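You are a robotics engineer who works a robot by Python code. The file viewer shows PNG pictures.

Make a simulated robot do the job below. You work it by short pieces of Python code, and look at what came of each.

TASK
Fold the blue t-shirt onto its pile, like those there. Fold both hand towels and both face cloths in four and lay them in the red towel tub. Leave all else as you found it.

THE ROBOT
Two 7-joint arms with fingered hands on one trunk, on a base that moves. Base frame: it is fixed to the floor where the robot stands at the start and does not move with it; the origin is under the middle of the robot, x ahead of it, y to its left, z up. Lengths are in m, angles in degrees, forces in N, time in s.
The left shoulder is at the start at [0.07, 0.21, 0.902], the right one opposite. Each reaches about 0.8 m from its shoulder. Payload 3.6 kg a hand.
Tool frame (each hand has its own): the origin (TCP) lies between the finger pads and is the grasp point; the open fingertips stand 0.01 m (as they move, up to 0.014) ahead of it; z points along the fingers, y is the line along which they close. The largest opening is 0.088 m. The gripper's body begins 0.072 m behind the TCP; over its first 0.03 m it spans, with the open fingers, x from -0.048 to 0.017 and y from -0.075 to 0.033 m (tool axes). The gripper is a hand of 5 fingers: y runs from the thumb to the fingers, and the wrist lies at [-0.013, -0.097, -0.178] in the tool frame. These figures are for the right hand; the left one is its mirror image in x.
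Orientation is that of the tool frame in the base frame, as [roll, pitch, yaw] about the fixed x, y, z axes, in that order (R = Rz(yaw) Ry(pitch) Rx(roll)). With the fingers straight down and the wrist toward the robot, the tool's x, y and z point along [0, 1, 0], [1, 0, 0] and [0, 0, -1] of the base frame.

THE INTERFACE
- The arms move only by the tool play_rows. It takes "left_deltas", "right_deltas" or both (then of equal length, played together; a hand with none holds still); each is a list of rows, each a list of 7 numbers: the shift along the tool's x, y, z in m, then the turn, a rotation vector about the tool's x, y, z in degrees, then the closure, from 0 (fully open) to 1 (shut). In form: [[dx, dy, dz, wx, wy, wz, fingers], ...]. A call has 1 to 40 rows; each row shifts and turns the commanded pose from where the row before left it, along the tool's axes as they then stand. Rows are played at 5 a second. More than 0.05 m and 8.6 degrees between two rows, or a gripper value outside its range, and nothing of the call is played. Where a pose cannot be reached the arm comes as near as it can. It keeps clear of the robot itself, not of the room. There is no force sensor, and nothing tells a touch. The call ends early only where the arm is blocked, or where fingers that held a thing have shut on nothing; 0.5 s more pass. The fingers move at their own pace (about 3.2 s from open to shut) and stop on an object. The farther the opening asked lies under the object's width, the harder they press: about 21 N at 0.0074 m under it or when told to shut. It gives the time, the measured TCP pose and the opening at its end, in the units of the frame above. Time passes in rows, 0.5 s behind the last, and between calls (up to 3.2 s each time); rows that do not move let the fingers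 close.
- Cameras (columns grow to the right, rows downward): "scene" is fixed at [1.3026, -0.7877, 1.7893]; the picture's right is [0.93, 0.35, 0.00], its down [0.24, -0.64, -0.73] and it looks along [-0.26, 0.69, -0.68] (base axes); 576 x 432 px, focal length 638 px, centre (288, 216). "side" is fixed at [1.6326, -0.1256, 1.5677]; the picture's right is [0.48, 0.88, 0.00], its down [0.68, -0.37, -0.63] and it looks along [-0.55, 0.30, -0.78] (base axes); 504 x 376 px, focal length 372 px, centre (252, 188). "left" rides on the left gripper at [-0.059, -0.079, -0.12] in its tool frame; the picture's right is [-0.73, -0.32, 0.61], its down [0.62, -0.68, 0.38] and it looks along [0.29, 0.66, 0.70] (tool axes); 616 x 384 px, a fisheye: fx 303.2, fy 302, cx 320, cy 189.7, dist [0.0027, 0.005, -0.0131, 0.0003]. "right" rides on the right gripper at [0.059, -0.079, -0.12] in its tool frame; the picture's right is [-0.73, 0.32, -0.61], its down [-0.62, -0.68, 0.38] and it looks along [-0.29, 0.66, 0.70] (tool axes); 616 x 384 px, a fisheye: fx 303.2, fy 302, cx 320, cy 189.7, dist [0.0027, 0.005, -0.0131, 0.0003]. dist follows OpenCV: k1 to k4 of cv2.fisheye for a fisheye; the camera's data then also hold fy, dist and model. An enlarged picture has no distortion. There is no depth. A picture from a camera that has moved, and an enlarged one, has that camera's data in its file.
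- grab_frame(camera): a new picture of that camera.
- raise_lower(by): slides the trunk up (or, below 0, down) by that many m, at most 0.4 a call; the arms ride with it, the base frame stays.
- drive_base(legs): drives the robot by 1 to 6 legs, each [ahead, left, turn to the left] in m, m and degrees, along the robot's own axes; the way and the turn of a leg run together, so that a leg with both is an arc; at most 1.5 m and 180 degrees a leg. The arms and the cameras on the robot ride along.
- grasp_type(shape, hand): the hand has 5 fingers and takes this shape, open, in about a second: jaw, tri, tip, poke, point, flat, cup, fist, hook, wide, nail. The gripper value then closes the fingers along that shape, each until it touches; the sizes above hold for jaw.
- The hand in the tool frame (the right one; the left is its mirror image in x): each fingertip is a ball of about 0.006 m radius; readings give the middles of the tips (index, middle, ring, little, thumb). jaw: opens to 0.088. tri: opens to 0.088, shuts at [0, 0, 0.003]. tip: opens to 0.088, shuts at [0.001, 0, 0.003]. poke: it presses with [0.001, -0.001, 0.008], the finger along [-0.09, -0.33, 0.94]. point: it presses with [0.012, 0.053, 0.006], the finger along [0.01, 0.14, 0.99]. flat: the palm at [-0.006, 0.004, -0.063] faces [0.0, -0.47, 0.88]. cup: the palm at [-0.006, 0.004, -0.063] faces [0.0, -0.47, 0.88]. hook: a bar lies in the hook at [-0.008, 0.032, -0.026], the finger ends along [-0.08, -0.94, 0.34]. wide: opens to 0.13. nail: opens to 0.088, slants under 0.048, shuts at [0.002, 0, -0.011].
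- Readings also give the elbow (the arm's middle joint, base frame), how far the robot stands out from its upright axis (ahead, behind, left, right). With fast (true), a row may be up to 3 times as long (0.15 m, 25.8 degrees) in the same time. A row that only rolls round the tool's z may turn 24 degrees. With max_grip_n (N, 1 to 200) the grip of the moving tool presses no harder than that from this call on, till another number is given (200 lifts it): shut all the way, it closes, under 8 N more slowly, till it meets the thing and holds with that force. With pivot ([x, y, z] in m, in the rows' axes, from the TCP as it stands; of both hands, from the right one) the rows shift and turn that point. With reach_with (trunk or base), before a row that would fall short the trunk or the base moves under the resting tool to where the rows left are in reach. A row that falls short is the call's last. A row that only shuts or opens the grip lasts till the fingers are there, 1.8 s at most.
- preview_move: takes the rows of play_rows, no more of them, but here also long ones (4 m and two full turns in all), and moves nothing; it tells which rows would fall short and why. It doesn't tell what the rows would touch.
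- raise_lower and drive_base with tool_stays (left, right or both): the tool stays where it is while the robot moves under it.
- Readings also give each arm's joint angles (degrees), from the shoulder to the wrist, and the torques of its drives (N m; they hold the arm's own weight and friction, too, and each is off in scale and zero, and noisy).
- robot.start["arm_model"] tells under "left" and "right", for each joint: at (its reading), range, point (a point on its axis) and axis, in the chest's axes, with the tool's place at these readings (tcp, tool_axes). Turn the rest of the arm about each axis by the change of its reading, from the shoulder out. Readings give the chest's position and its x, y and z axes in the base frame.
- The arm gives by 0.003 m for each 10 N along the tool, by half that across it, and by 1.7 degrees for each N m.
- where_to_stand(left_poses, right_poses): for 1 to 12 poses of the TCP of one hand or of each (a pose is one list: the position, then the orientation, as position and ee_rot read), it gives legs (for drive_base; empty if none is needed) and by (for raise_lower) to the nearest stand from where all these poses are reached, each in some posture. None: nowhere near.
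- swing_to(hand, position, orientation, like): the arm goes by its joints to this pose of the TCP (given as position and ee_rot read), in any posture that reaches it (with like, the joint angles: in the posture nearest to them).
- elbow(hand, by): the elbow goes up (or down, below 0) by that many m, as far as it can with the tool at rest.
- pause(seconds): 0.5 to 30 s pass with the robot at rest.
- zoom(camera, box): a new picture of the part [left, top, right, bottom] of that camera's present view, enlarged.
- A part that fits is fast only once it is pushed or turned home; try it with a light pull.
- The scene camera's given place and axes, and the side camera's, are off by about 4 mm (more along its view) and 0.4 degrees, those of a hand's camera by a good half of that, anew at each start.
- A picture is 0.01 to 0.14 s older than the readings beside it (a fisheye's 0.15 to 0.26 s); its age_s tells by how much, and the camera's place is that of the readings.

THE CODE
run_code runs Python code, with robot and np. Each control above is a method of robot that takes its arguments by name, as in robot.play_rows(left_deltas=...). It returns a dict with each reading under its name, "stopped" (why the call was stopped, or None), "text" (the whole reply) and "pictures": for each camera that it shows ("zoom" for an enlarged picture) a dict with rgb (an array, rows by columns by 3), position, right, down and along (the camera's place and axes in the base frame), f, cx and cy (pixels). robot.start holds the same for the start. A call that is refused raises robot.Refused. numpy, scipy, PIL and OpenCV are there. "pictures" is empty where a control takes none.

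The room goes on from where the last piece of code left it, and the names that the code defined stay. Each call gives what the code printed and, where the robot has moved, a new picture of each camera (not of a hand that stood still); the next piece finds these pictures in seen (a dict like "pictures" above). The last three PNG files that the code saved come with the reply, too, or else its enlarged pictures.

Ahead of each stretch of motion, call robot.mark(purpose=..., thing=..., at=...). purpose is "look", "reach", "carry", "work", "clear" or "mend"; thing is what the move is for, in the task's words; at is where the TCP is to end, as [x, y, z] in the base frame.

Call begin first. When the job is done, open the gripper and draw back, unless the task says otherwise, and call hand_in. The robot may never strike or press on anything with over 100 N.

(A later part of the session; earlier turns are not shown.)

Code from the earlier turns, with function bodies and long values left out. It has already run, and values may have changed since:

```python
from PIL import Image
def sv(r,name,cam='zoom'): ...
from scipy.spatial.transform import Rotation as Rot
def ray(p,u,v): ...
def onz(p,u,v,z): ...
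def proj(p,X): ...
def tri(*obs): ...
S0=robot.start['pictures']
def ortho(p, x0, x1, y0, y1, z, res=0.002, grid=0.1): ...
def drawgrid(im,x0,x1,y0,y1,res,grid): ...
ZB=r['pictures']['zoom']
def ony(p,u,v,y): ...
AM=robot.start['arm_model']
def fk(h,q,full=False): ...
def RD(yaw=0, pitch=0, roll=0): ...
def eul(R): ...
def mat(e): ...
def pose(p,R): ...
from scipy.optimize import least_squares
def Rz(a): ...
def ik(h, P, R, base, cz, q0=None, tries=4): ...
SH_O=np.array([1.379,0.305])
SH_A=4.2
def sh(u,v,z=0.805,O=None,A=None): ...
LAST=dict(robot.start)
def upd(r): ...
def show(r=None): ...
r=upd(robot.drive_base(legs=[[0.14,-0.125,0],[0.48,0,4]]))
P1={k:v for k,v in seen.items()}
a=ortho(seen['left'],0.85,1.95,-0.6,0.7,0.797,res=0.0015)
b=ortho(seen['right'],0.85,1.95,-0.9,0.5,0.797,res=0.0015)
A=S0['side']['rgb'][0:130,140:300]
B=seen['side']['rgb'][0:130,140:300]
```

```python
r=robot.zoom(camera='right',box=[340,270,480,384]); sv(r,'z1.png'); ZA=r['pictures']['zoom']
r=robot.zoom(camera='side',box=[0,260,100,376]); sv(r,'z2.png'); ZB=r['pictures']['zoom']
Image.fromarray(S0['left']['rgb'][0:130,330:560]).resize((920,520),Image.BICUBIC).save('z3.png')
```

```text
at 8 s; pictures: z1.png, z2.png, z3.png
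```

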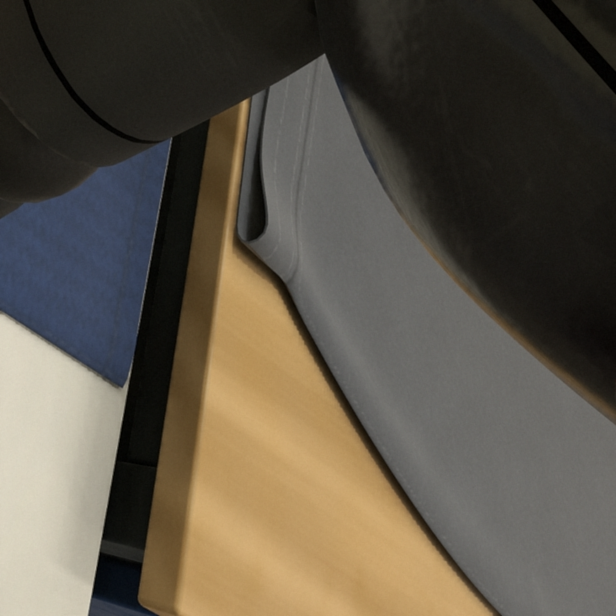

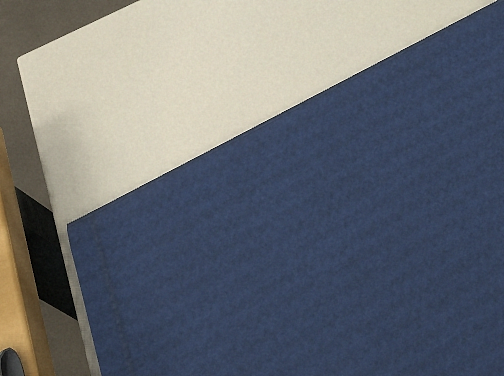

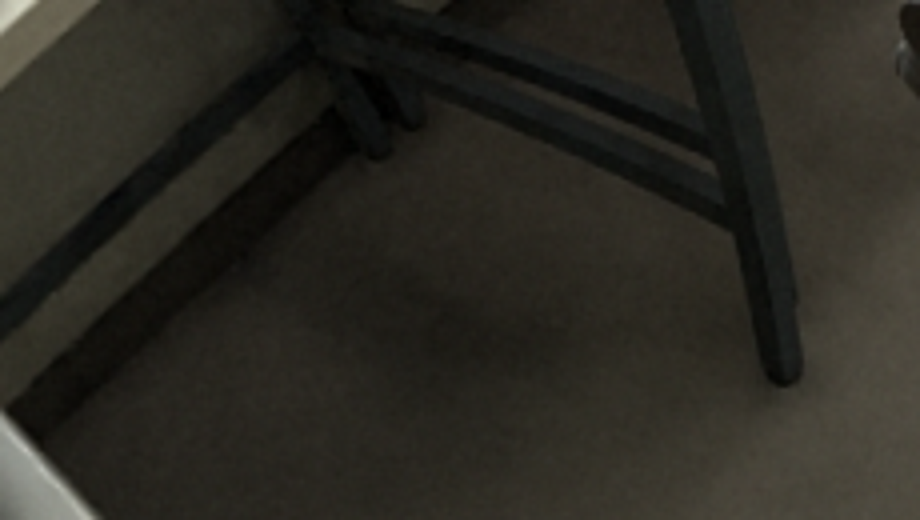

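```python
print('trouser corner',tri((ZA,243,240),(ZB,10,349)))
print('hem corner',tri((ZA,124,388),(ZB,67,224)))
for z in (0.8,0.82,0.84,0.86):
    print(z,onz(ZA,178,610,z),onz(ZA,225,250,z),onz(ZB,30,340,z),onz(ZB,2,160,z))
print('leg foot',onz(S0['left'],525.7,95,0), onz(S0['left'],330+378/4,158/4,0))
print('grey legs',onz(S0['scene'],139,354,0),onz(S0['scene'],177,290,0))
print('plate',tri((seen['scene'],121,249),(seen['side'],71,106)))
print('collar',tri((seen['left'],333,246),(seen['right'],116,58),(S0['side'],339,231)))
print('sleeve',tri((seen['left'],514,348),(seen['right'],53,257)), tri((seen['left'],561,233),(seen['right'],167,272)))
```

```text
trouser corner (array([ 1.2649, -0.4376,  0.8449]), [0.0023, 0.0023])
hem corner (array([ 1.179 , -0.4192,  0.7987]), [0.0038, 0.0038])
0.8 [ 1.1074 -0.4881  0.8   ] [ 1.2814 -0.4786  0.8   ] [ 1.2442 -0.4437  0.8   ] [ 1.1187 -0.4466  0.8   ]
0.82 [ 1.1027 -0.4652  0.82  ] [ 1.2684 -0.4561  0.82  ] [ 1.2543 -0.4354  0.82  ] [ 1.1321 -0.4383  0.82  ]
0.84 [ 1.098  -0.4423  0.84  ] [ 1.2554 -0.4337  0.84  ] [ 1.2644 -0.4272  0.84  ] [ 1.1455 -0.4299  0.84  ]
0.86 [ 1.0934 -0.4194  0.86  ] [ 1.2425 -0.4112  0.86  ] [ 1.2745 -0.4189  0.86  ] [ 1.1589 -0.4216  0.86  ]
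leg foot [ 1.0675 -0.4     0.    ] [ 1.7579 -0.3538  0.    ]
grey legs [0.3919 0.2065 0.    ] [0.3779 0.5008 0.    ]
plate (array([ 0.7515, -0.1604,  0.9771]), [0.0067, 0.0067])
collar (array([1.304 , 0.2929, 0.7989]), [0.0067, 0.0039, 0.0032])
sleeve (array([1.0128, 0.0976, 0.8204]), [0.0001, 0.0001]) (array([ 1.1021, -0.027 ,  0.8161]), [0.0004, 0.0004])
at 8 s; pictures: none, as the robot has not moved
```

```python
from scipy.spatial.transform import Slerp
from scipy.interpolate import PchipInterpolator
CMD={}; GR={'left':0.0,'right':0.0}
def meas(h): return np.array(LAST[h+'_position'],float),mat(LAST[h+'_ee_rot'])
def sync(*hs):
    for h in (hs or ('left','right')): CMD[h]=meas(h)
sync()
def build(way,speed=0.2,rspeed=35,ease=True,n=None,lin=False):
    # way: {hand:[(pos,R or None,grip or None),...]} equal lengths; smooth path through the waypoints
    K=len(next(iter(way.values()))); W={}
    for h,w in way.items():
        P=[CMD[h][0]];R=[CMD[h][1]];G=[GR[h]]
        for p,r_,g in w:
            P.append(P[-1] if p is None else np.array(p,float)); R.append(R[-1] if r_ is None else r_); G.append(G[-1] if g is None else g)
        W[h]=(np.array(P),R,np.array(G))
    dt=[]
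    for k in range(K):
        d=0.02
        for h,(P,R,G) in W.items():
            d=max(d,np.linalg.norm(P[k+1]-P[k])/speed,np.degrees(Rot.from_matrix(R[k].T@R[k+1]).magnitude())/rspeed,abs(G[k+1]-G[k])*3.2)
        dt.append(d)
    T=np.r_[0,np.cumsum(dt)]
    N=n or max(1,int(np.ceil(T[-1]*5+(2 if ease else 0))))
    while True:
        if ease and N>=5:
            v=np.ones(N); v[0]=v[-1]=0.35; v[1]=v[-2]=0.75
        else: v=np.ones(N)
        ts=np.minimum(np.cumsum(v)/v.sum()*T[-1],T[-1]); out={}; ok=True; poses={}
        for h,(P,R,G) in W.items():
            Ps=np.stack([np.interp(ts,T,P[:,i]) for i in range(3)],1) if (lin or K==1) else PchipInterpolator(T,P)(ts)
            Rs=Slerp(T,Rot.from_matrix(np.array(R)))(ts).as_matrix(); Gs=np.interp(ts,T,G)
            p0,R0=CMD[h]; rows=[]
            for p,r_,g in zip(Ps,Rs,Gs):
                d=R0.T@(p-p0); w=np.degrees(Rot.from_matrix(R0.T@r_).as_rotvec())
                if np.linalg.norm(d)>0.049 or np.linalg.norm(w)>8.4: ok=False
                rows.append([float(x) for x in (*d,*w,np.clip(g,0,1))]); p0,R0=p,r_
            out[h]=rows; poses[h]=list(zip(Ps,Rs,Gs))
        if ok: return out,poses
        N+=1
def prev(way,**kw):
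    rows,_=build(way,**kw); N=len(next(iter(rows.values())))
    if N>40: rows,_=build(way,**{**kw,'speed':0.24,'rspeed':41}); rows={h:v[:40] for h,v in rows.items()}
    r=robot.preview_move(**{h+'_deltas':v for h,v in rows.items()}); print(N,'rows:',r['text']); return r
def play(rows,poses,**extra):
    N=len(next(iter(rows.values()))); nc=int(np.ceil(N/40)); step=int(np.ceil(N/nc))
    for i in range(0,N,step):
        r=upd(robot.play_rows(**{h+'_deltas':v[i:i+step] for h,v in rows.items()},**extra))
        j=min(i+step,N)-1
        for h in rows: CMD[h]=(poses[h][j][0],poses[h][j][1]); GR[h]=float(poses[h][j][2])
        err={h:np.round((meas(h)[0]-CMD[h][0])*1000,1).tolist() for h in rows}
        print('t',LAST['t'],'err mm',err,'w',LAST['left_width'],LAST['right_width'])
        if r['stopped']:
            print('STOPPED',r['stopped']); sync(*rows.keys()); raise RuntimeError(r['stopped'])
    return r
def go(way,extra=None,**kw):
    rows,poses=build(way,**kw); return play(rows,poses,**(extra or {}))
way={'left':[([1.055,0.097,0.86],RD(0),0.45)],'right':[([1.17,-0.33,0.97],RD(3.5),0.3),([1.214,-0.375,0.88],RD(3.5),0.45)]}
way['left']=[([1.07,0.105,0.95],RD(1),0.3)]+way['left']
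prev(way)
```

```text
13 rows: every row is in reach
left fingertips at the last pose, as now bent (base frame): [[1.102, 0.091, 0.859], [1.103, 0.105, 0.858], [1.103, 0.119, 0.861], [1.101, 0.132, 0.877], [1.003, 0.096, 0.86]]
right fingertips at the last pose, as now bent (base frame): [[1.261, -0.368, 0.879], [1.263, -0.382, 0.878], [1.264, -0.396, 0.881], [1.263, -0.409, 0.897], [1.163, -0.379, 0.88]]
at 8 s; pictures: scene, side
```

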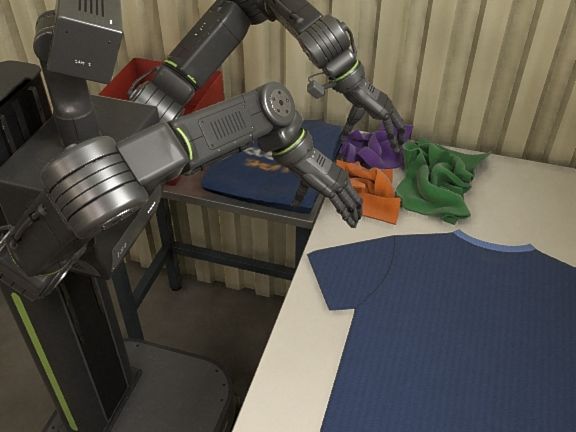

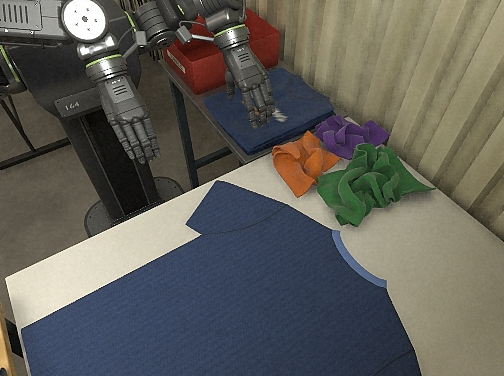

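```python
robot.mark(purpose='reach',thing='blue t-shirt',at=[1.055,0.097,0.86])
r=go(way); show(r); print(LAST['left_fingertips'],LAST['right_fingertips'])
```

```text
t 11.6 err mm {'left': [-0.9, -1.4, 0.8], 'right': [-1.3, -1.2, 1.7]} w 0.048 0.0488
left [1.0541, 0.0956, 0.8608] [-179.9, -0.2, 90.0] w 0.048 q [113.7, 56.4, -126.4, 135.6, 47.5, -63.1, 88.6] elb [0.843, 0.358, 1.143]
right [1.2127, -0.3762, 0.8817] [-179.9, 0.0, 93.4] w 0.0488 q [113.6, 60.0, -124.8, 102.6, -111.6, 47.4, -126.7] elb [0.884, -0.558, 1.137]
base [0.619, -0.1102, 3.4] chest [0.6233, -0.1092, 1.0827] t 11.6 stopped None
[[-0.0044, 0.0292, 0.0032], [0.0089, 0.03, 0.0033], [0.0233, 0.0297, -0.0008], [0.0356, 0.0318, -0.0097], [0.0, -0.0311, 0.0015]] [[0.0049, 0.0298, 0.004], [-0.009, 0.0299, 0.0031], [-0.023, 0.0309, 0.0002], [-0.0357, 0.0321, -0.0101], [0.0004, -0.0313, 0.003]]
at 12 s; pictures: scene, right, left, side
```

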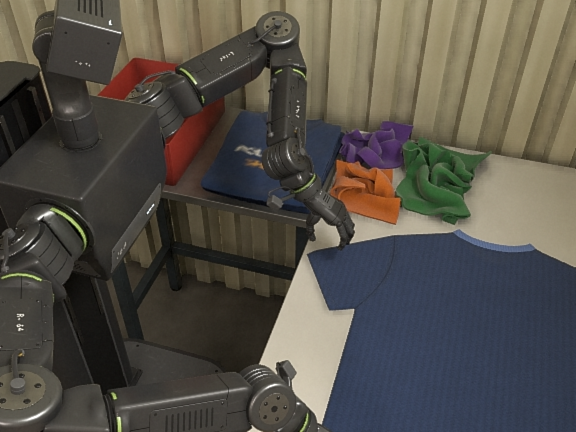

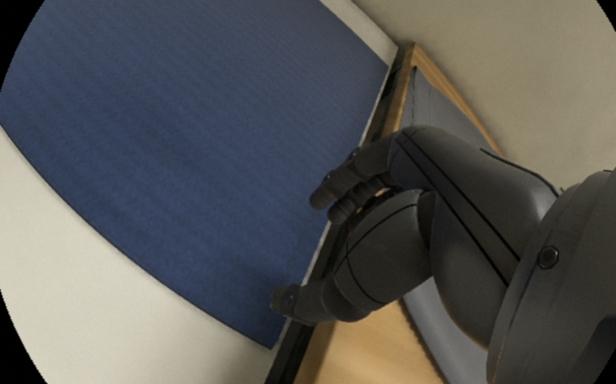

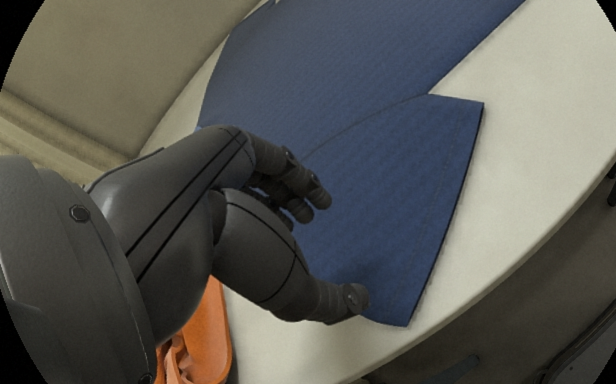

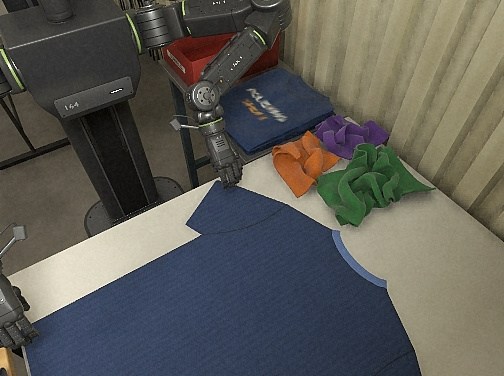

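```python
P2=dict(seen)
print('sleeve tip',tri((P1['left'],514,348),(P2['left'],407,326),(P1['right'],53,257)))
print('sleeve low',tri((P1['left'],561,233),(P2['left'],484,102),(P1['right'],167,272)))
print('armpit',tri((P1['left'],531,217),(P2['left'],428,94),(P1['right'],173,238)))
print('hem',tri((ZA,124,388),(P2['right'],272,349),(ZB,67,224)))
print('trouser',tri((ZA,243,240),(ZB,10,349)))
a=ortho(seen['left'],0.95,1.35,-0.15,0.35,0.797,res=0.0007,grid=0.05); b=ortho(seen['right'],1.05,1.75,-0.6,-0.1,0.797,res=0.001,grid=0.05)
Image.fromarray(a).save('o1.png');Image.fromarray(b).save('o2.png')
r=robot.zoom(camera='left',box=[340,200,500,350]); sv(r,'z1.png')
for z in (0.82,0.84):print(z,onz(P2['right'],299,383,z),onz(P2['right'],315,330,z),onz(P2['right'],412,44,z))
```

```text
sleeve tip (array([1.0119, 0.1   , 0.8033]), [0.0012, 0.0013, 0.0024])
sleeve low (array([ 1.1033, -0.0292,  0.8069]), [0.0002, 0.0021, 0.002])
armpit (array([ 1.1482, -0.0074,  0.8033]), [0.001, 0.0013, 0.0022])
hem (array([ 1.1776, -0.4215,  0.7972]), [0.0028, 0.0032, 0.0053])
trouser (array([ 1.2649, -0.4376,  0.8449]), [0.0023, 0.0023])
0.82 [ 1.1586 -0.4427  0.82  ] [ 1.1993 -0.4367  0.82  ] [ 1.871  -0.4063  0.82  ]
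0.84 [ 1.1554 -0.4294  0.84  ] [ 1.1916 -0.424   0.84  ] [ 1.7893 -0.397   0.84  ]
at 12 s; pictures: o1.png, o2.png, z1.png
```

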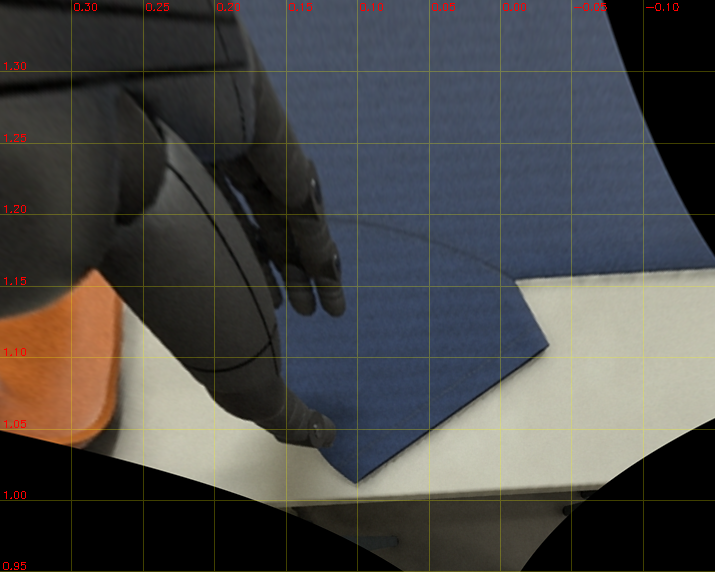

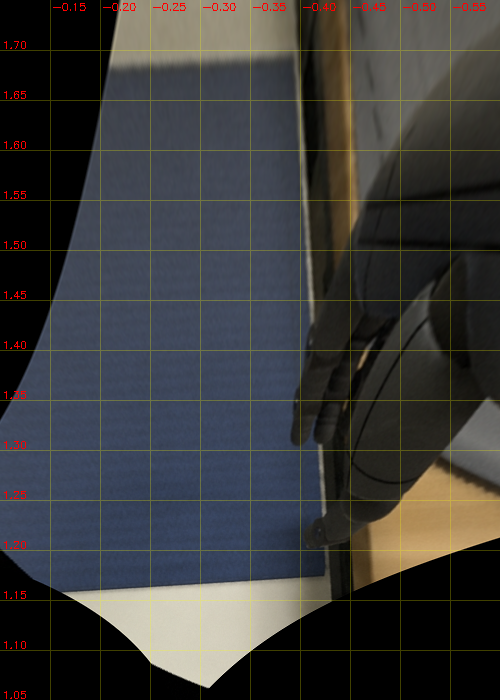

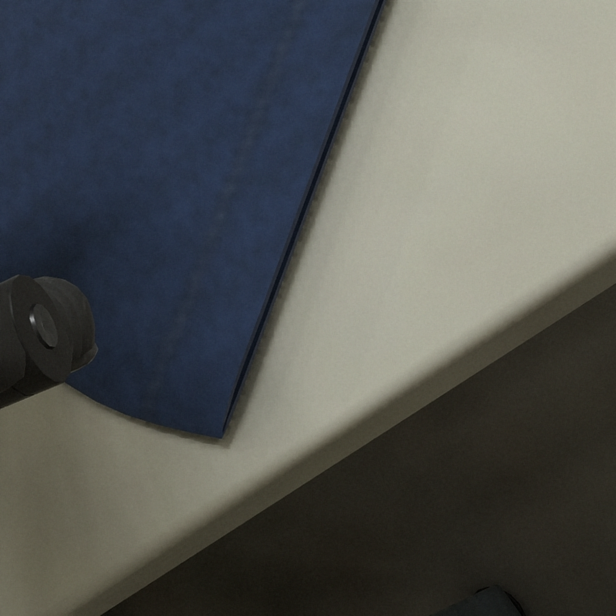

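```python
def tq(h): return np.array(LAST[h+'_joint torques'])
def force(h,t0):
    q=LAST[h+'_joint angles']; P,T,pts,ax=fk(h,q,True)
    J=np.array([np.cross(ax[i],P-pts[i]) for i in range(7)])
    w=np.array([1,1,1.5,1.5,4,4,4.])
    F=np.linalg.lstsq(J*w[:,None],-(tq(h)-t0)*w,rcond=None)[0]
    return np.round(np.array(LAST['chest axes']).T@F,1)
robot.mark(purpose='reach',thing='blue t-shirt',at=[1.056,0.1,0.81])
go({'left':[([1.056,0.100,0.817],None,None)],'right':[([1.217,-0.367,0.817],None,None)]},speed=0.1)
T0={h:tq(h) for h in GR}; print(T0)
for z in (0.813,0.810):
    go({'left':[([1.056,0.100,z],None,None)],'right':[([1.217,-0.367,z],None,None)]},speed=0.05,ease=False)
    for h in GR: print(z,h,force(h,T0[h]),tq(h)-T0[h],LAST[h+'_fingertips'],LAST[h+'_ee_rot'])
```

```text
t 13.4 err mm {'left': [-0.8, -1.0, 0.6], 'right': [-1.1, -0.6, 1.6]} w 0.048 0.0488
{'left': array([ 8.36, -1.86,  4.88, -0.04, -0.4 ,  0.08,  0.06]), 'right': array([18.2 , -1.86,  4.53, -0.96, -0.2 , -0.03,  0.06])}
t 14.8 err mm {'left': [-1.8, -1.0, 0.9], 'right': [-1.4, -0.5, 1.2]} w 0.048 0.0488
0.813 left [ 2.  -1.2 -2. ] [ 0.65  0.84 -0.41  0.52  0.03 -0.13 -0.06] [[-0.0044, 0.0292, 0.0032], [0.0089, 0.03, 0.0033], [0.0233, 0.0297, -0.0008], [0.0356, 0.0318, -0.0097], [0.0, -0.0311, 0.0015]] [-179.9, -0.2, 90.0]
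0.813 right [ 0.7  0.3 -1. ] [ 0.65  0.23 -0.04 -0.01  0.02  0.    0.  ] [[0.0049, 0.0298, 0.004], [-0.009, 0.0299, 0.0031], [-0.023, 0.0309, 0.0002], [-0.0357, 0.0321, -0.0101], [0.0004, -0.0313, 0.003]] [-179.9, 0.0, 93.4]
t 15.8 err mm {'left': [-1.9, -1.3, 1.8], 'right': [-1.4, -0.8, 2.0]} w 0.048 0.0488
0.81 left [ 1.5 -0.5  0.3] [-0.17  0.2  -0.73  0.36  0.24 -0.04 -0.09] [[-0.0044, 0.0292, 0.0032], [0.0089, 0.03, 0.0033], [0.0233, 0.0297, -0.0008], [0.0356, 0.0318, -0.0097], [0.0, -0.0311, 0.0015]] [-180.0, -0.2, 90.0]
0.81 right [0.1 0.3 1.3] [-0.7   0.36 -0.57 -0.04  0.07  0.1   0.01] [[0.0044, 0.0298, 0.0023], [-0.009, 0.0299, 0.0031], [-0.023, 0.0309, 0.0002], [-0.0357, 0.0321, -0.0101], [0.0004, -0.0313, 0.003]] [-179.9, 0.0, 93.4]
at 16 s; pictures: scene, right, left, side
```

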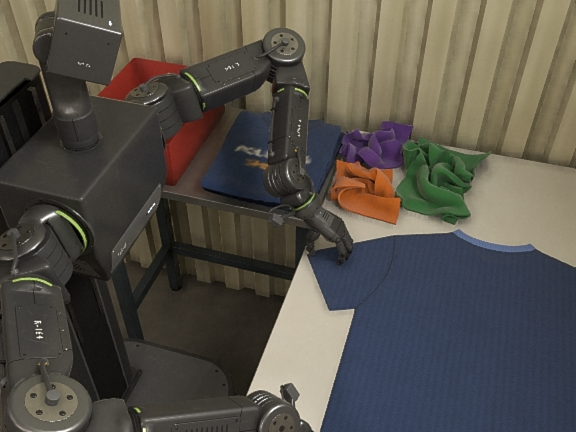

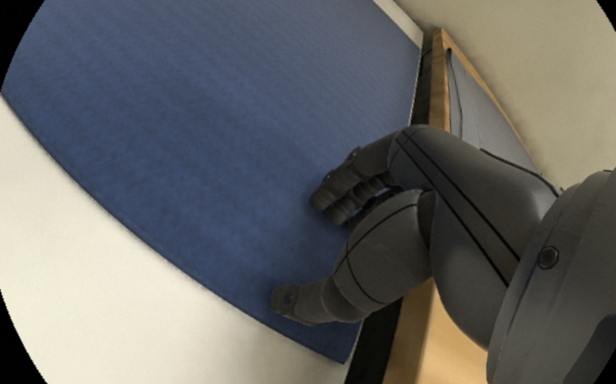

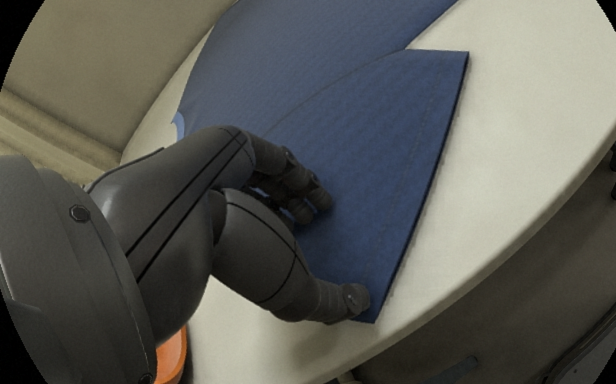

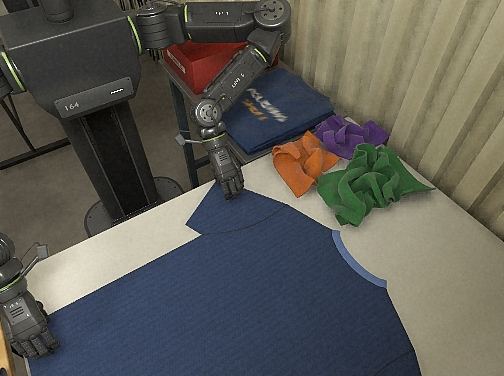

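```python
z=0.807
go({'left':[([1.057,0.100,z],None,None)],'right':[([1.217,-0.367,z],None,None)]},speed=0.05,ease=False)
for h in GR: print(z,h,force(h,T0[h]),LAST[h+'_fingertips'],LAST[h+'_ee_rot'])
go({'left':[(None,None,1.0)],'right':[(None,None,1.0)]},ease=False,n=12)
for h in GR: print(z,h,force(h,T0[h]),LAST[h+'_fingertips'],LAST[h+'_ee_rot'])
r=robot.zoom(camera='left',box=[250,150,450,330]); sv(r,'z1.png')
r=robot.zoom(camera='right',box=[200,150,400,330]); sv(r,'z2.png')
```

```text
t 16.4 err mm {'left': [-2.5, -1.3, 4.0], 'right': [-1.6, -0.9, 4.2]} w 0.048 0.0488
0.807 left [0.  0.6 7.3] [[-0.0044, 0.0292, 0.0032], [0.0089, 0.03, 0.0033], [0.0233, 0.0297, -0.0008], [0.0356, 0.0318, -0.0097], [0.0, -0.0311, 0.0015]] [179.8, -0.2, 90.0]
0.807 right [-2.5 -0.1  8.7] [[0.0044, 0.0298, 0.0023], [-0.009, 0.0299, 0.0031], [-0.023, 0.0309, 0.0002], [-0.0357, 0.0321, -0.0101], [0.0004, -0.0313, 0.003]] [179.8, 0.0, 93.5]
t 20.5 err mm {'left': [-2.4, -1.3, 3.5], 'right': [-1.2, -0.6, 4.0]} w 0.0074 0.0082
0.807 left [ 1.1 -0.7  4.6] [[-0.0044, 0.0103, 0.0023], [0.0087, 0.0082, 0.002], [0.0229, 0.0046, 0.0005], [0.0355, 0.0069, -0.0105], [0.0002, -0.0028, 0.0001]] [179.9, -0.1, 89.9]
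0.807 right [-2.  -0.5  9. ] [[0.0047, 0.0112, 0.0026], [-0.0088, 0.0103, 0.0034], [-0.0226, 0.0062, 0.0001], [-0.0359, 0.0073, -0.01], [0.0019, -0.0038, -0.0001]] [179.9, 0.0, 93.4]
at 21 s; pictures: scene, right, left, side, z1.png, z2.png
```

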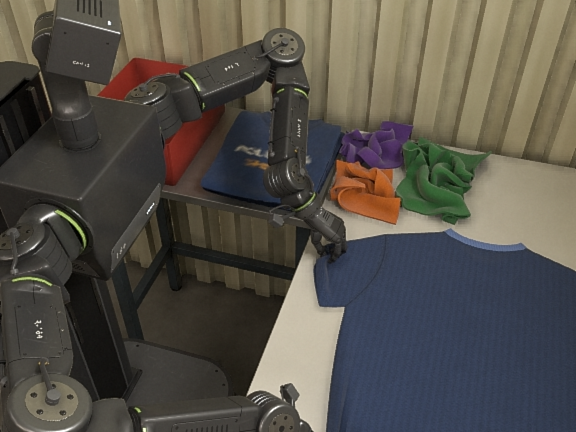

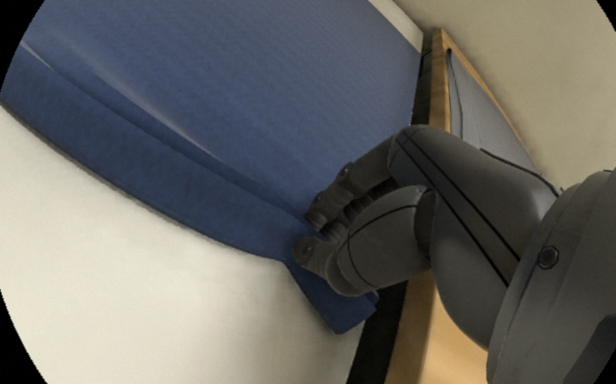

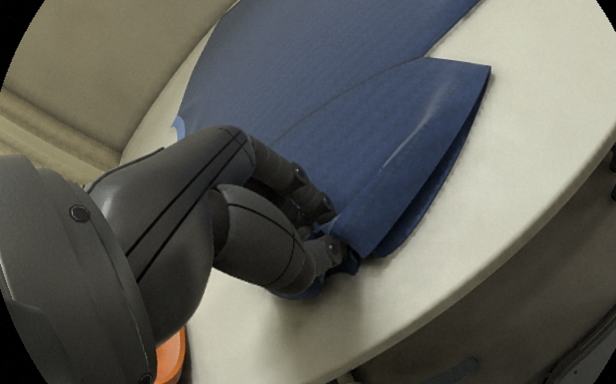

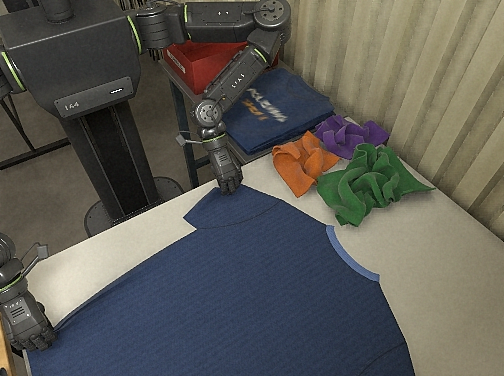

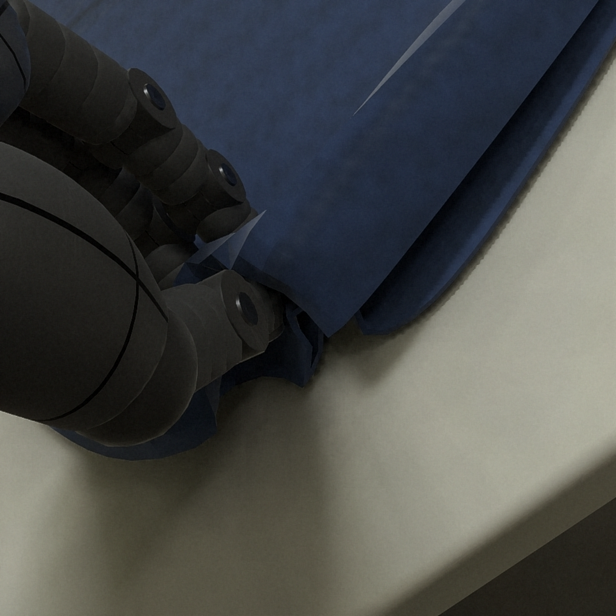

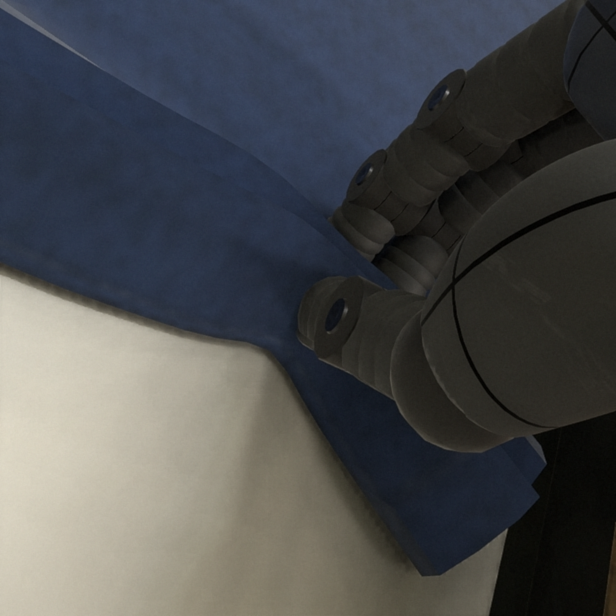

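```python
robot.mark(purpose='work',thing='blue t-shirt',at=[0.955,0.094,0.83])
go({'left':[([1.055,0.100,0.83],None,None)],'right':[([1.215,-0.367,0.827],None,None)]},speed=0.06,ease=False)
def drive(legs,**kw):
    b0=np.array(LAST['robot x, y, heading']); r=upd(robot.drive_base(legs=legs,**kw)); sync()
    print('drive ->',LAST['robot x, y, heading'],'t',LAST['t'],'stopped',r['stopped'],'w',LAST['left_width'],LAST['right_width'])
    if r['stopped']: print(r['text']); raise RuntimeError(r['stopped'])
    return r
r=drive([[-0.10,0,0]]); show(r)
```

```text
t 21.8 err mm {'left': [-1.6, -0.9, 1.0], 'right': [-1.6, -1.1, 0.7]} w 0.0027 0.0059
drive -> [0.5201, -0.1138, 3.7] t 23.5 stopped None w 0.0008 0.0055
left [0.9532, 0.0926, 0.8317] [-180.0, -0.2, 89.9] w 0.0008 q [105.4, 57.7, -123.5, 134.5, 41.3, -63.6, 88.8] elb [0.746, 0.356, 1.115]
right [1.113, -0.3747, 0.8286] [-180.0, 0.0, 93.3] w 0.0055 q [105.8, 57.9, -124.7, 101.3, -120.0, 43.1, -119.6] elb [0.799, -0.557, 1.116]
base [0.5201, -0.1138, 3.7] chest [0.5231, -0.1154, 1.0815] t 23.5 stopped None
at 24 s; pictures: scene, right, left, side
```

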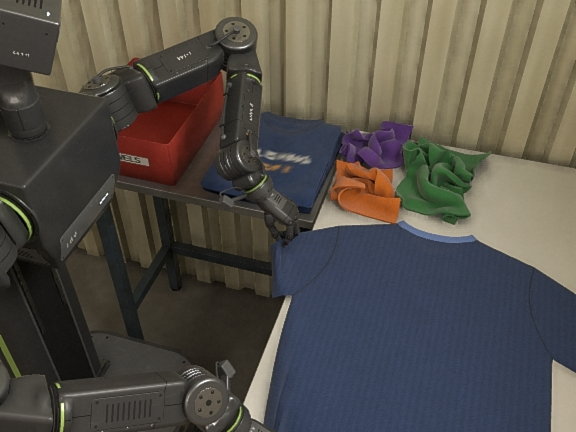

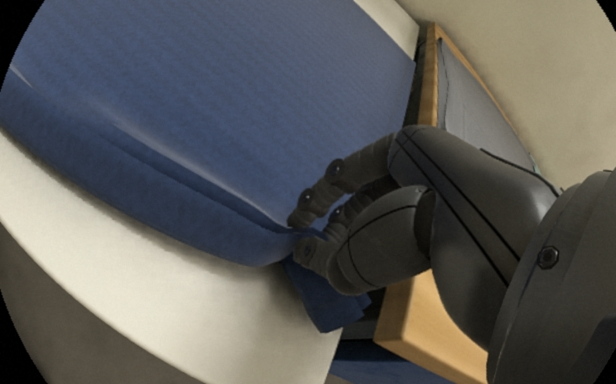

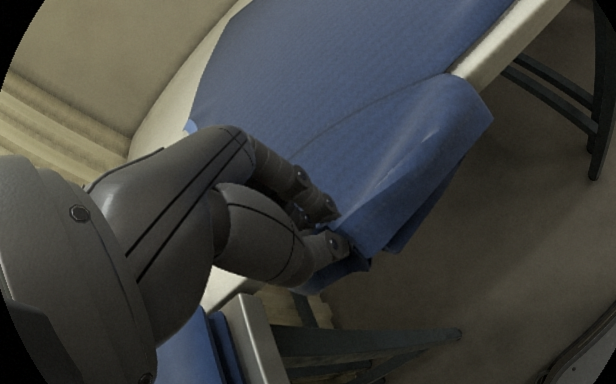

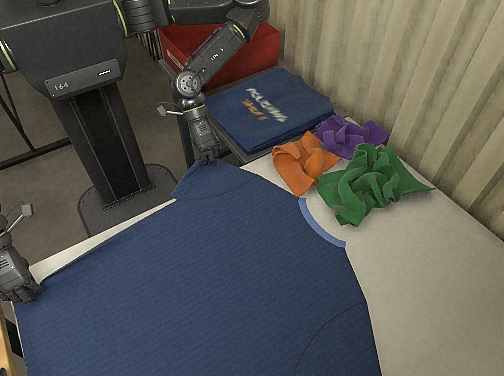

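```python
def ortho2(x0,x1,y0,y1,z,cams=('scene','side'),res=0.0015,grid=0.1,name='o1.png',pics=None):
    pics=pics or seen
    ims=[ortho(pics[c],x0,x1,y0,y1,z,res=res,grid=grid) for c in cams]
    Image.fromarray(np.hstack(ims)).save(name)
def zm(cam,box,name):
    r=robot.zoom(camera=cam,box=box); sv(r,name); return r['pictures']['zoom']
ortho2(0.85,1.75,-0.5,0.4,0.802,res=0.0013)
zm('left',[280,170,440,310],'z1.png'); zm('scene',[240,190,340,310],'z2.png')
```

```text
at 24 s; pictures: o1.png, z1.png, z2.png
```

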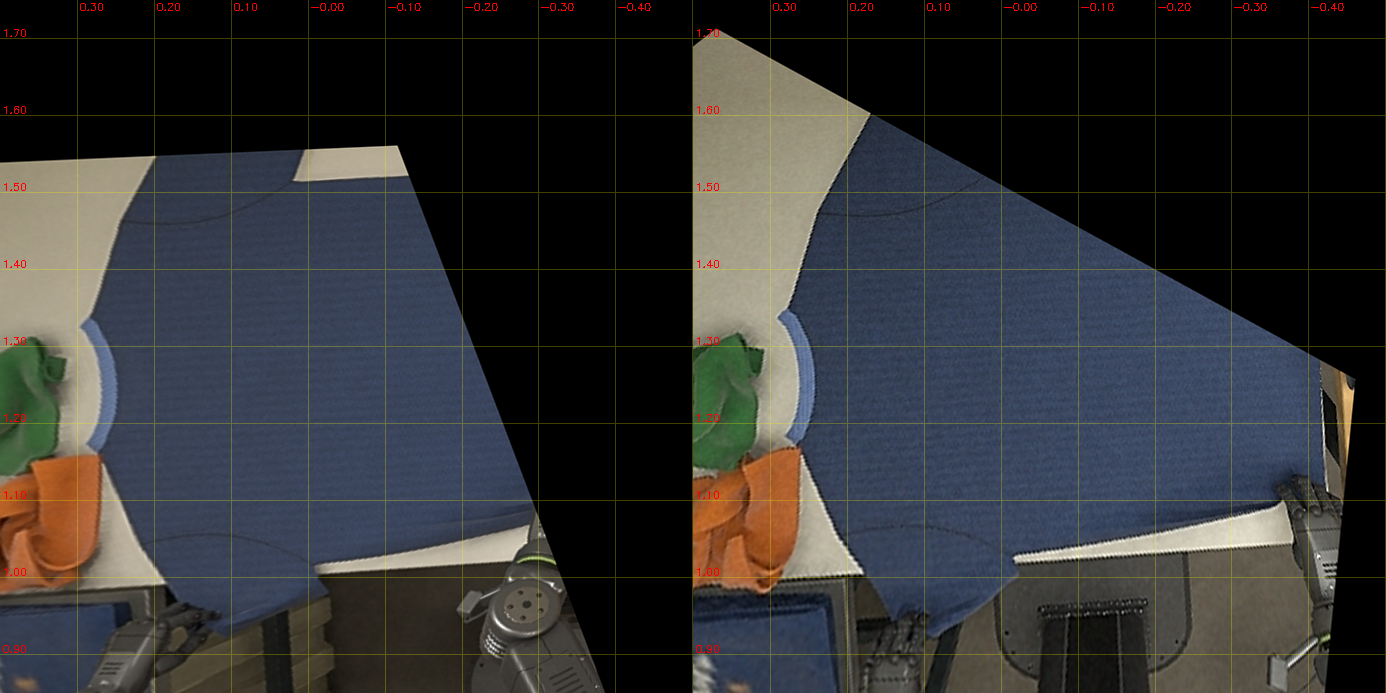

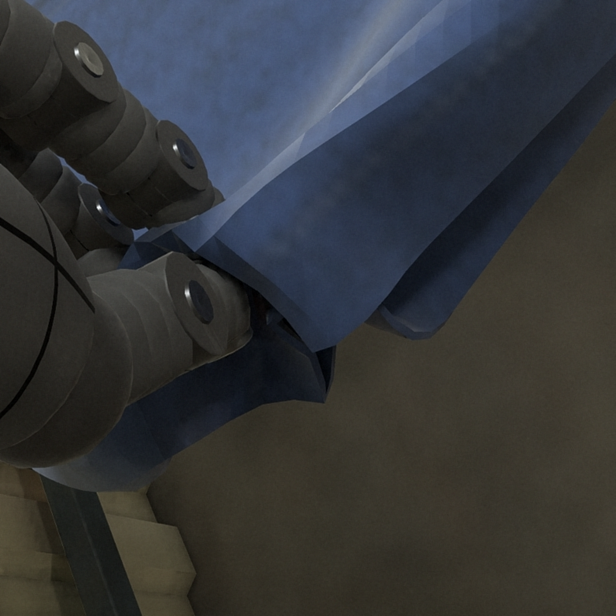

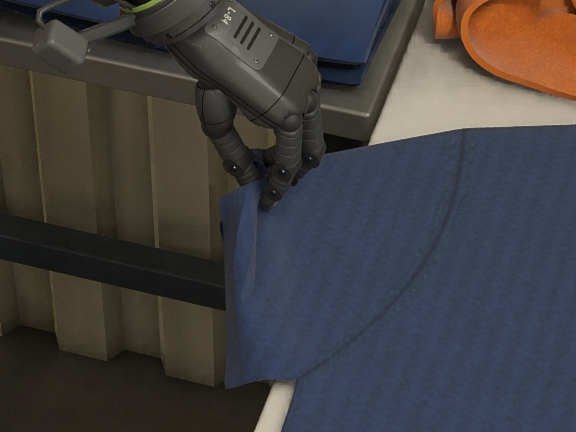

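```python
SH_O=np.array([1.26,0.286]); SH_A=3.0
def arcpt(uf,v,rad,th,sgn=1,z0=0.803,zmin=0.826):
    t=np.radians(th); return sh(uf-sgn*rad*np.cos(t),v,max(zmin,z0+rad*np.sin(t)))
print(arcpt(-0.135,-0.178,0.182,9),arcpt(-0.135,-0.652,0.05,30))
L=[(arcpt(-0.135,-0.178,r_,th),RD(0,p),None) for r_,th,p in [(0.176,35,0),(0.168,62,0),(0.166,90,0),(0.164,113,-5)]]
R=[(arcpt(-0.135,-0.652,r_,th),RD(3.4,p),None) for r_,th,p in [(0.052,45,0),(0.05,65,0),(0.05,90,0),(0.05,110,-5)]]
way={'left':L,'right':R}
rows,poses=build(way,speed=0.13)
print(robot.preview_move(left_deltas=rows['left'],right_deltas=rows['right'])['text'])
robot.mark(purpose='work',thing='blue t-shirt',at=L[-1][0].tolist())
play(rows,poses); show()
```

```text
[0.955  0.0918 0.8315] [ 1.1161 -0.3744  0.828 ]
every row is in reach
left fingertips at the last pose, as now bent (base frame): [[1.209, 0.099, 0.949], [1.205, 0.114, 0.95], [1.2, 0.128, 0.954], [1.203, 0.141, 0.963], [1.197, 0.103, 0.953]]
right fingertips at the last pose, as now bent (base frame): [[1.183, -0.359, 0.846], [1.188, -0.379, 0.846], [1.183, -0.393, 0.848], [1.185, -0.405, 0.859], [1.173, -0.37, 0.849]]
t 27.9 err mm {'left': [0.6, 0.8, -0.3], 'right': [1.0, 0.6, -0.8]} w 0.0008 0.0055
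left [1.1991, 0.1053, 0.9537] [-175.1, 0.0, 90.0] w 0.0008 q [106.2, 28.3, -109.3, 63.9, 90.0, -58.6, 34.9] elb [0.846, 0.236, 1.152]
right [1.1774, -0.3707, 0.8492] [-175.2, -0.1, 93.3] w 0.0055 q [103.7, 46.5, -120.6, 80.0, -98.0, 44.7, -139.4] elb [0.842, -0.513, 1.122]
base [0.5201, -0.1138, 3.7] chest [0.5255, -0.1155, 1.0819] t 27.9 stopped None
at 28 s; pictures: scene, right, left, side
```

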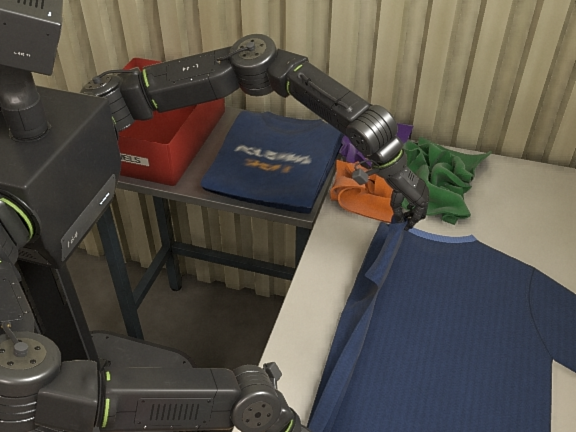

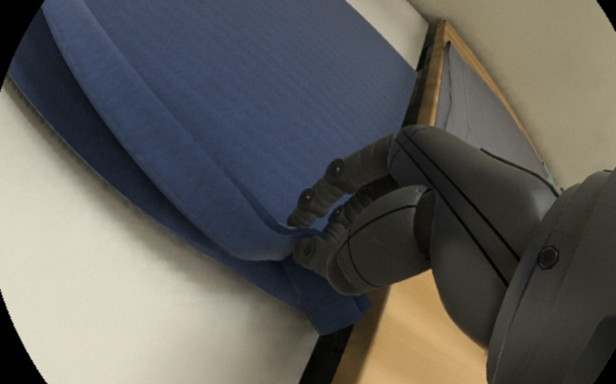

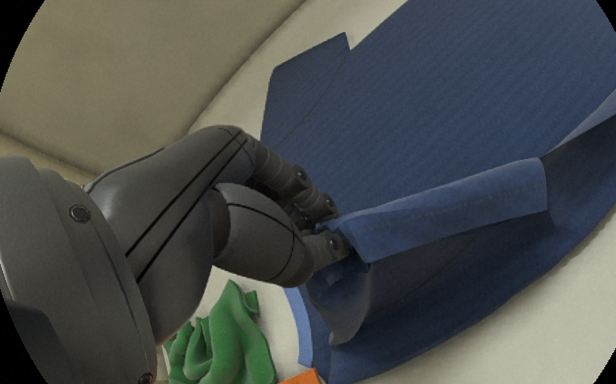

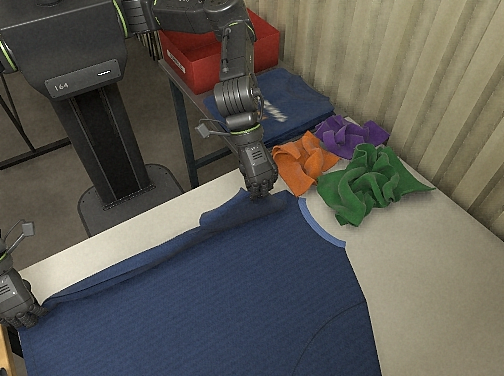

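```python
r=drive([[0.23,0.01,0]],tool_stays='both'); show(r)
L=[(arcpt(-0.135,-0.178,r_,th),RD(0,p),None) for r_,th,p in [(0.166,135,-15),(0.172,155,-25),(0.176,172,-32)]]
R=[(arcpt(-0.135,-0.652,r_,th),RD(3.4,p),None) for r_,th,p in [(0.05,125,-15),(0.05,140,-25),(0.05,152,-32)]]
way={'left':L,'right':R}
rows,poses=build(way,speed=0.12)
pv=robot.preview_move(left_deltas=rows['left'],right_deltas=rows['right'])['text'];print(pv)
if pv.startswith('every row'):
    robot.mark(purpose='work',thing='blue t-shirt',at=L[-1][0].tolist())
    play(rows,poses); show()
ortho2(0.95,1.75,-0.5,0.4,0.806,res=0.0013)
```

```text
drive -> [0.75, -0.0921, 3.0] t 33.2 stopped None w 0.0008 0.0055
left [1.2003, 0.104, 0.9543] [-174.8, 0.1, 89.9] w 0.0008 q [122.4, 54.8, -114.4, 128.1, 75.3, -69.3, 72.9] elb [0.969, 0.367, 1.177]
right [1.1774, -0.3722, 0.8495] [-174.7, 0.0, 93.1] w 0.0055 q [114.4, 86.1, -125.2, 135.2, -123.6, 62.0, -121.9] elb [0.897, -0.599, 1.084]
base [0.75, -0.0921, 3.0] chest [0.7534, -0.0919, 1.0811] t 33.2 stopped None
every row is in reach
left fingertips at the last pose, as now bent (base frame): [[1.315, 0.104, 0.819], [1.312, 0.119, 0.822], [1.31, 0.133, 0.827], [1.317, 0.146, 0.834], [1.307, 0.108, 0.828]]
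right fingertips at the last pose, as now bent (base frame): [[1.207, -0.358, 0.821], [1.211, -0.378, 0.819], [1.207, -0.392, 0.824], [1.215, -0.404, 0.833], [1.199, -0.369, 0.828]]
t 36.2 err mm {'left': [-0.2, -0.0, 0.0], 'right': [-0.3, 0.1, 0.1]} w 0.0008 0.0008
left [1.3083, 0.1103, 0.8275] [-148.2, 0.0, 89.8] w 0.0008 q [99.0, 30.4, -115.2, 74.9, 99.9, -68.2, 38.3] elb [1.077, 0.27, 1.113]
right [1.2031, -0.3698, 0.8266] [-148.2, 0.1, 93.4] w 0.0008 q [107.1, 65.8, -120.4, 109.7, -92.2, 69.9, -137.1] elb [0.994, -0.558, 1.111]
base [0.7499, -0.0922, 3.0] chest [0.7539, -0.0921, 1.0813] t 36.2 stopped None
at 36 s; pictures: scene, right, left, side, o1.png
```

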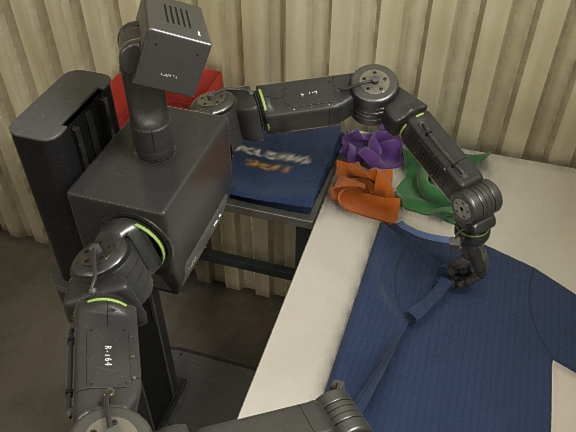

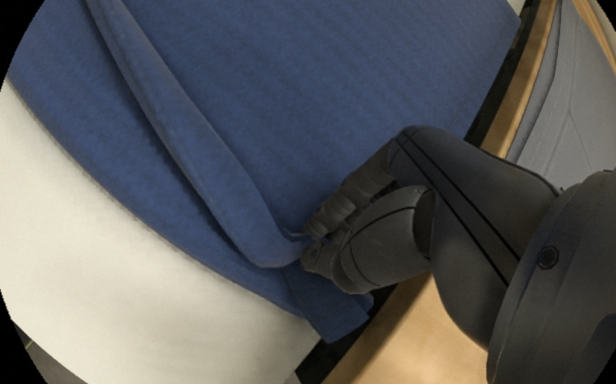

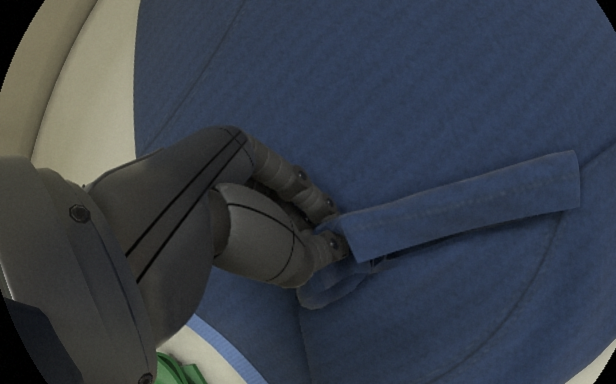

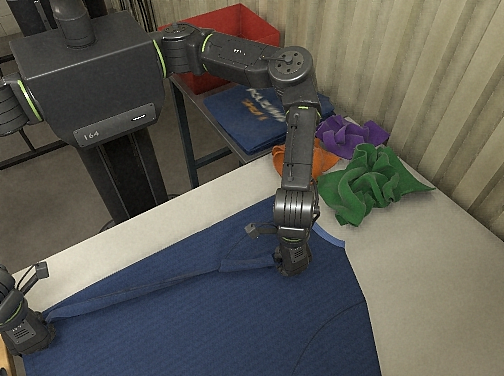

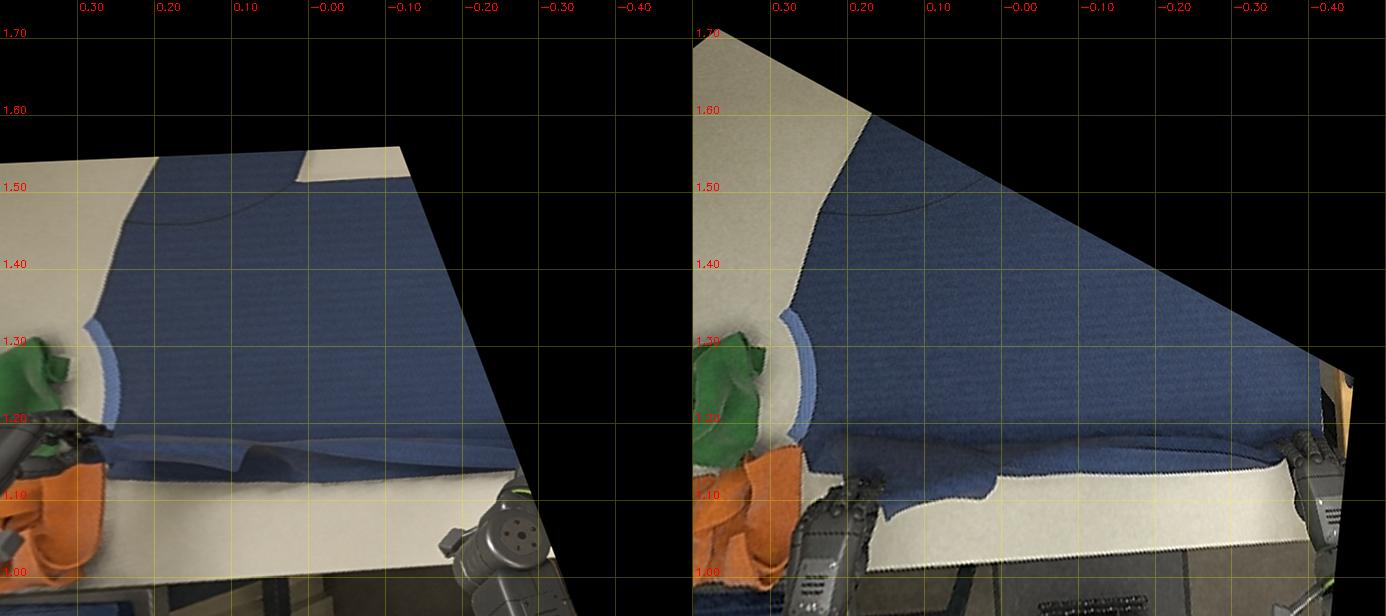

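```python
def grab(c):
    r=robot.grab_frame(camera=c); return r['pictures'][c]
def ortho2(x0,x1,y0,y1,z,cams=('scene','side'),res=0.0015,grid=0.1,name='o1.png',pics=None):
    ims=[ortho(pics[c] if pics else grab(c),x0,x1,y0,y1,z,res=res,grid=grid) for c in cams]
    Image.fromarray(np.hstack(ims)).save(name)
ortho2(0.95,1.65,-0.5,0.4,0.806,res=0.0013)
ortho2(1.05,1.5,-0.5,0.35,0.808,cams=('left','right'),res=0.0012,name='o2.png',grid=0.05)
```

```text
at 37 s; pictures: o1.png, o2.png
```

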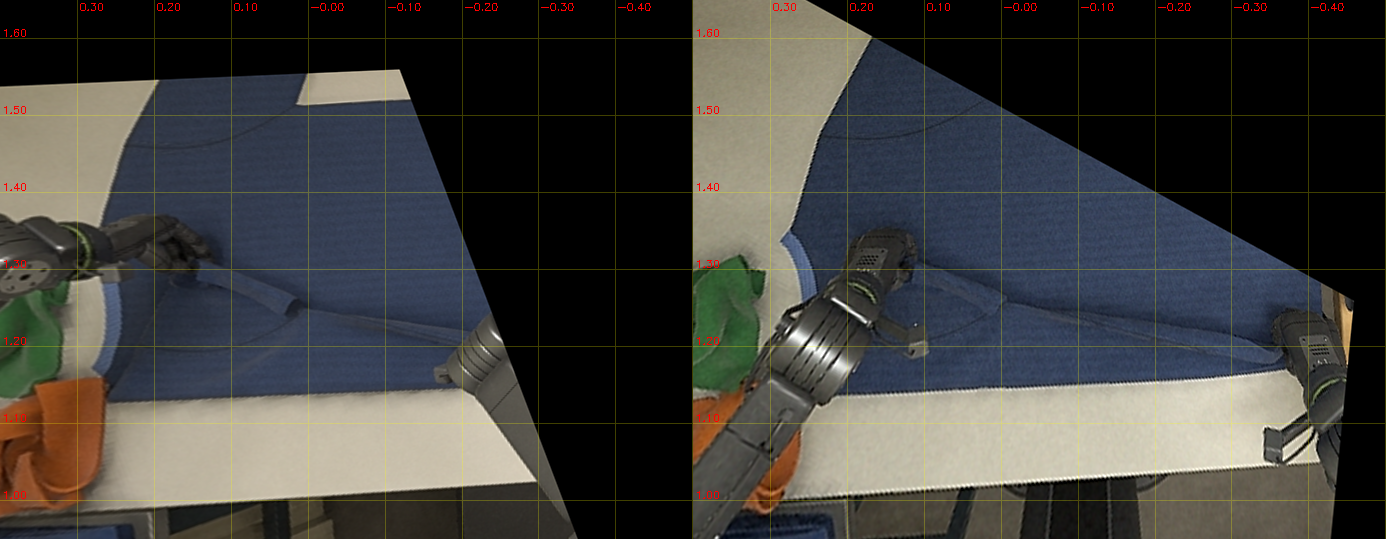

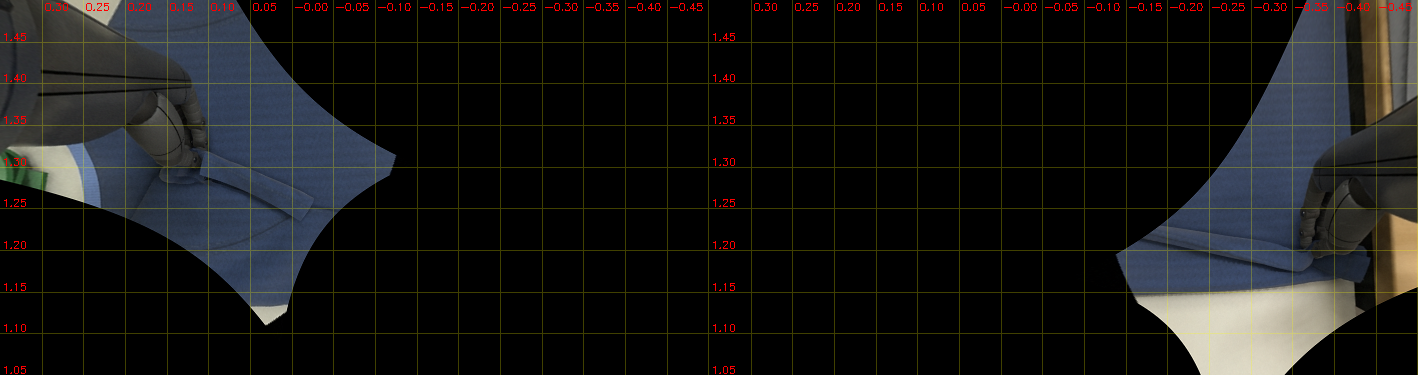

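```python
def rel(h,d): return CMD[h][0]+np.array(d,float)
robot.mark(purpose='clear',thing='blue t-shirt',at=rel('left',[0.06,0,0.07]).tolist())
way={h:[(rel(h,[0.004,0,0.003]),None,0.68),(rel(h,[0.035,0.002,0.004]),RD(y,-15),0.6),(rel(h,[0.07,0.004,0.06]),RD(y,0),0.55)] for h,y in (('left',0),('right',3.4))}
go(way,speed=0.08); show()
ortho2(0.95,1.65,-0.5,0.4,0.806,res=0.0013)
```

```text
t 41.4 err mm {'left': [0.1, 0.1, 0.2], 'right': [0.5, 0.5, 0.3]} w 0.0386 0.0386
left [1.3786, 0.1144, 0.8877] [180.0, 0.2, 90.0] w 0.0386 q [106.1, 36.8, -116.8, 88.1, 71.4, -49.6, 59.2] elb [1.0531, 0.3, 1.142]
right [1.2739, -0.3654, 0.8868] [179.9, -0.1, 93.5] w 0.0386 q [109.1, 73.5, -114.9, 119.2, -118.7, 57.0, -124.6] elb [0.959, -0.577, 1.107]
base [0.7499, -0.0922, 3.0] chest [0.7538, -0.092, 1.0818] t 41.4 stopped None
at 41 s; pictures: scene, right, left, side, o1.png
```

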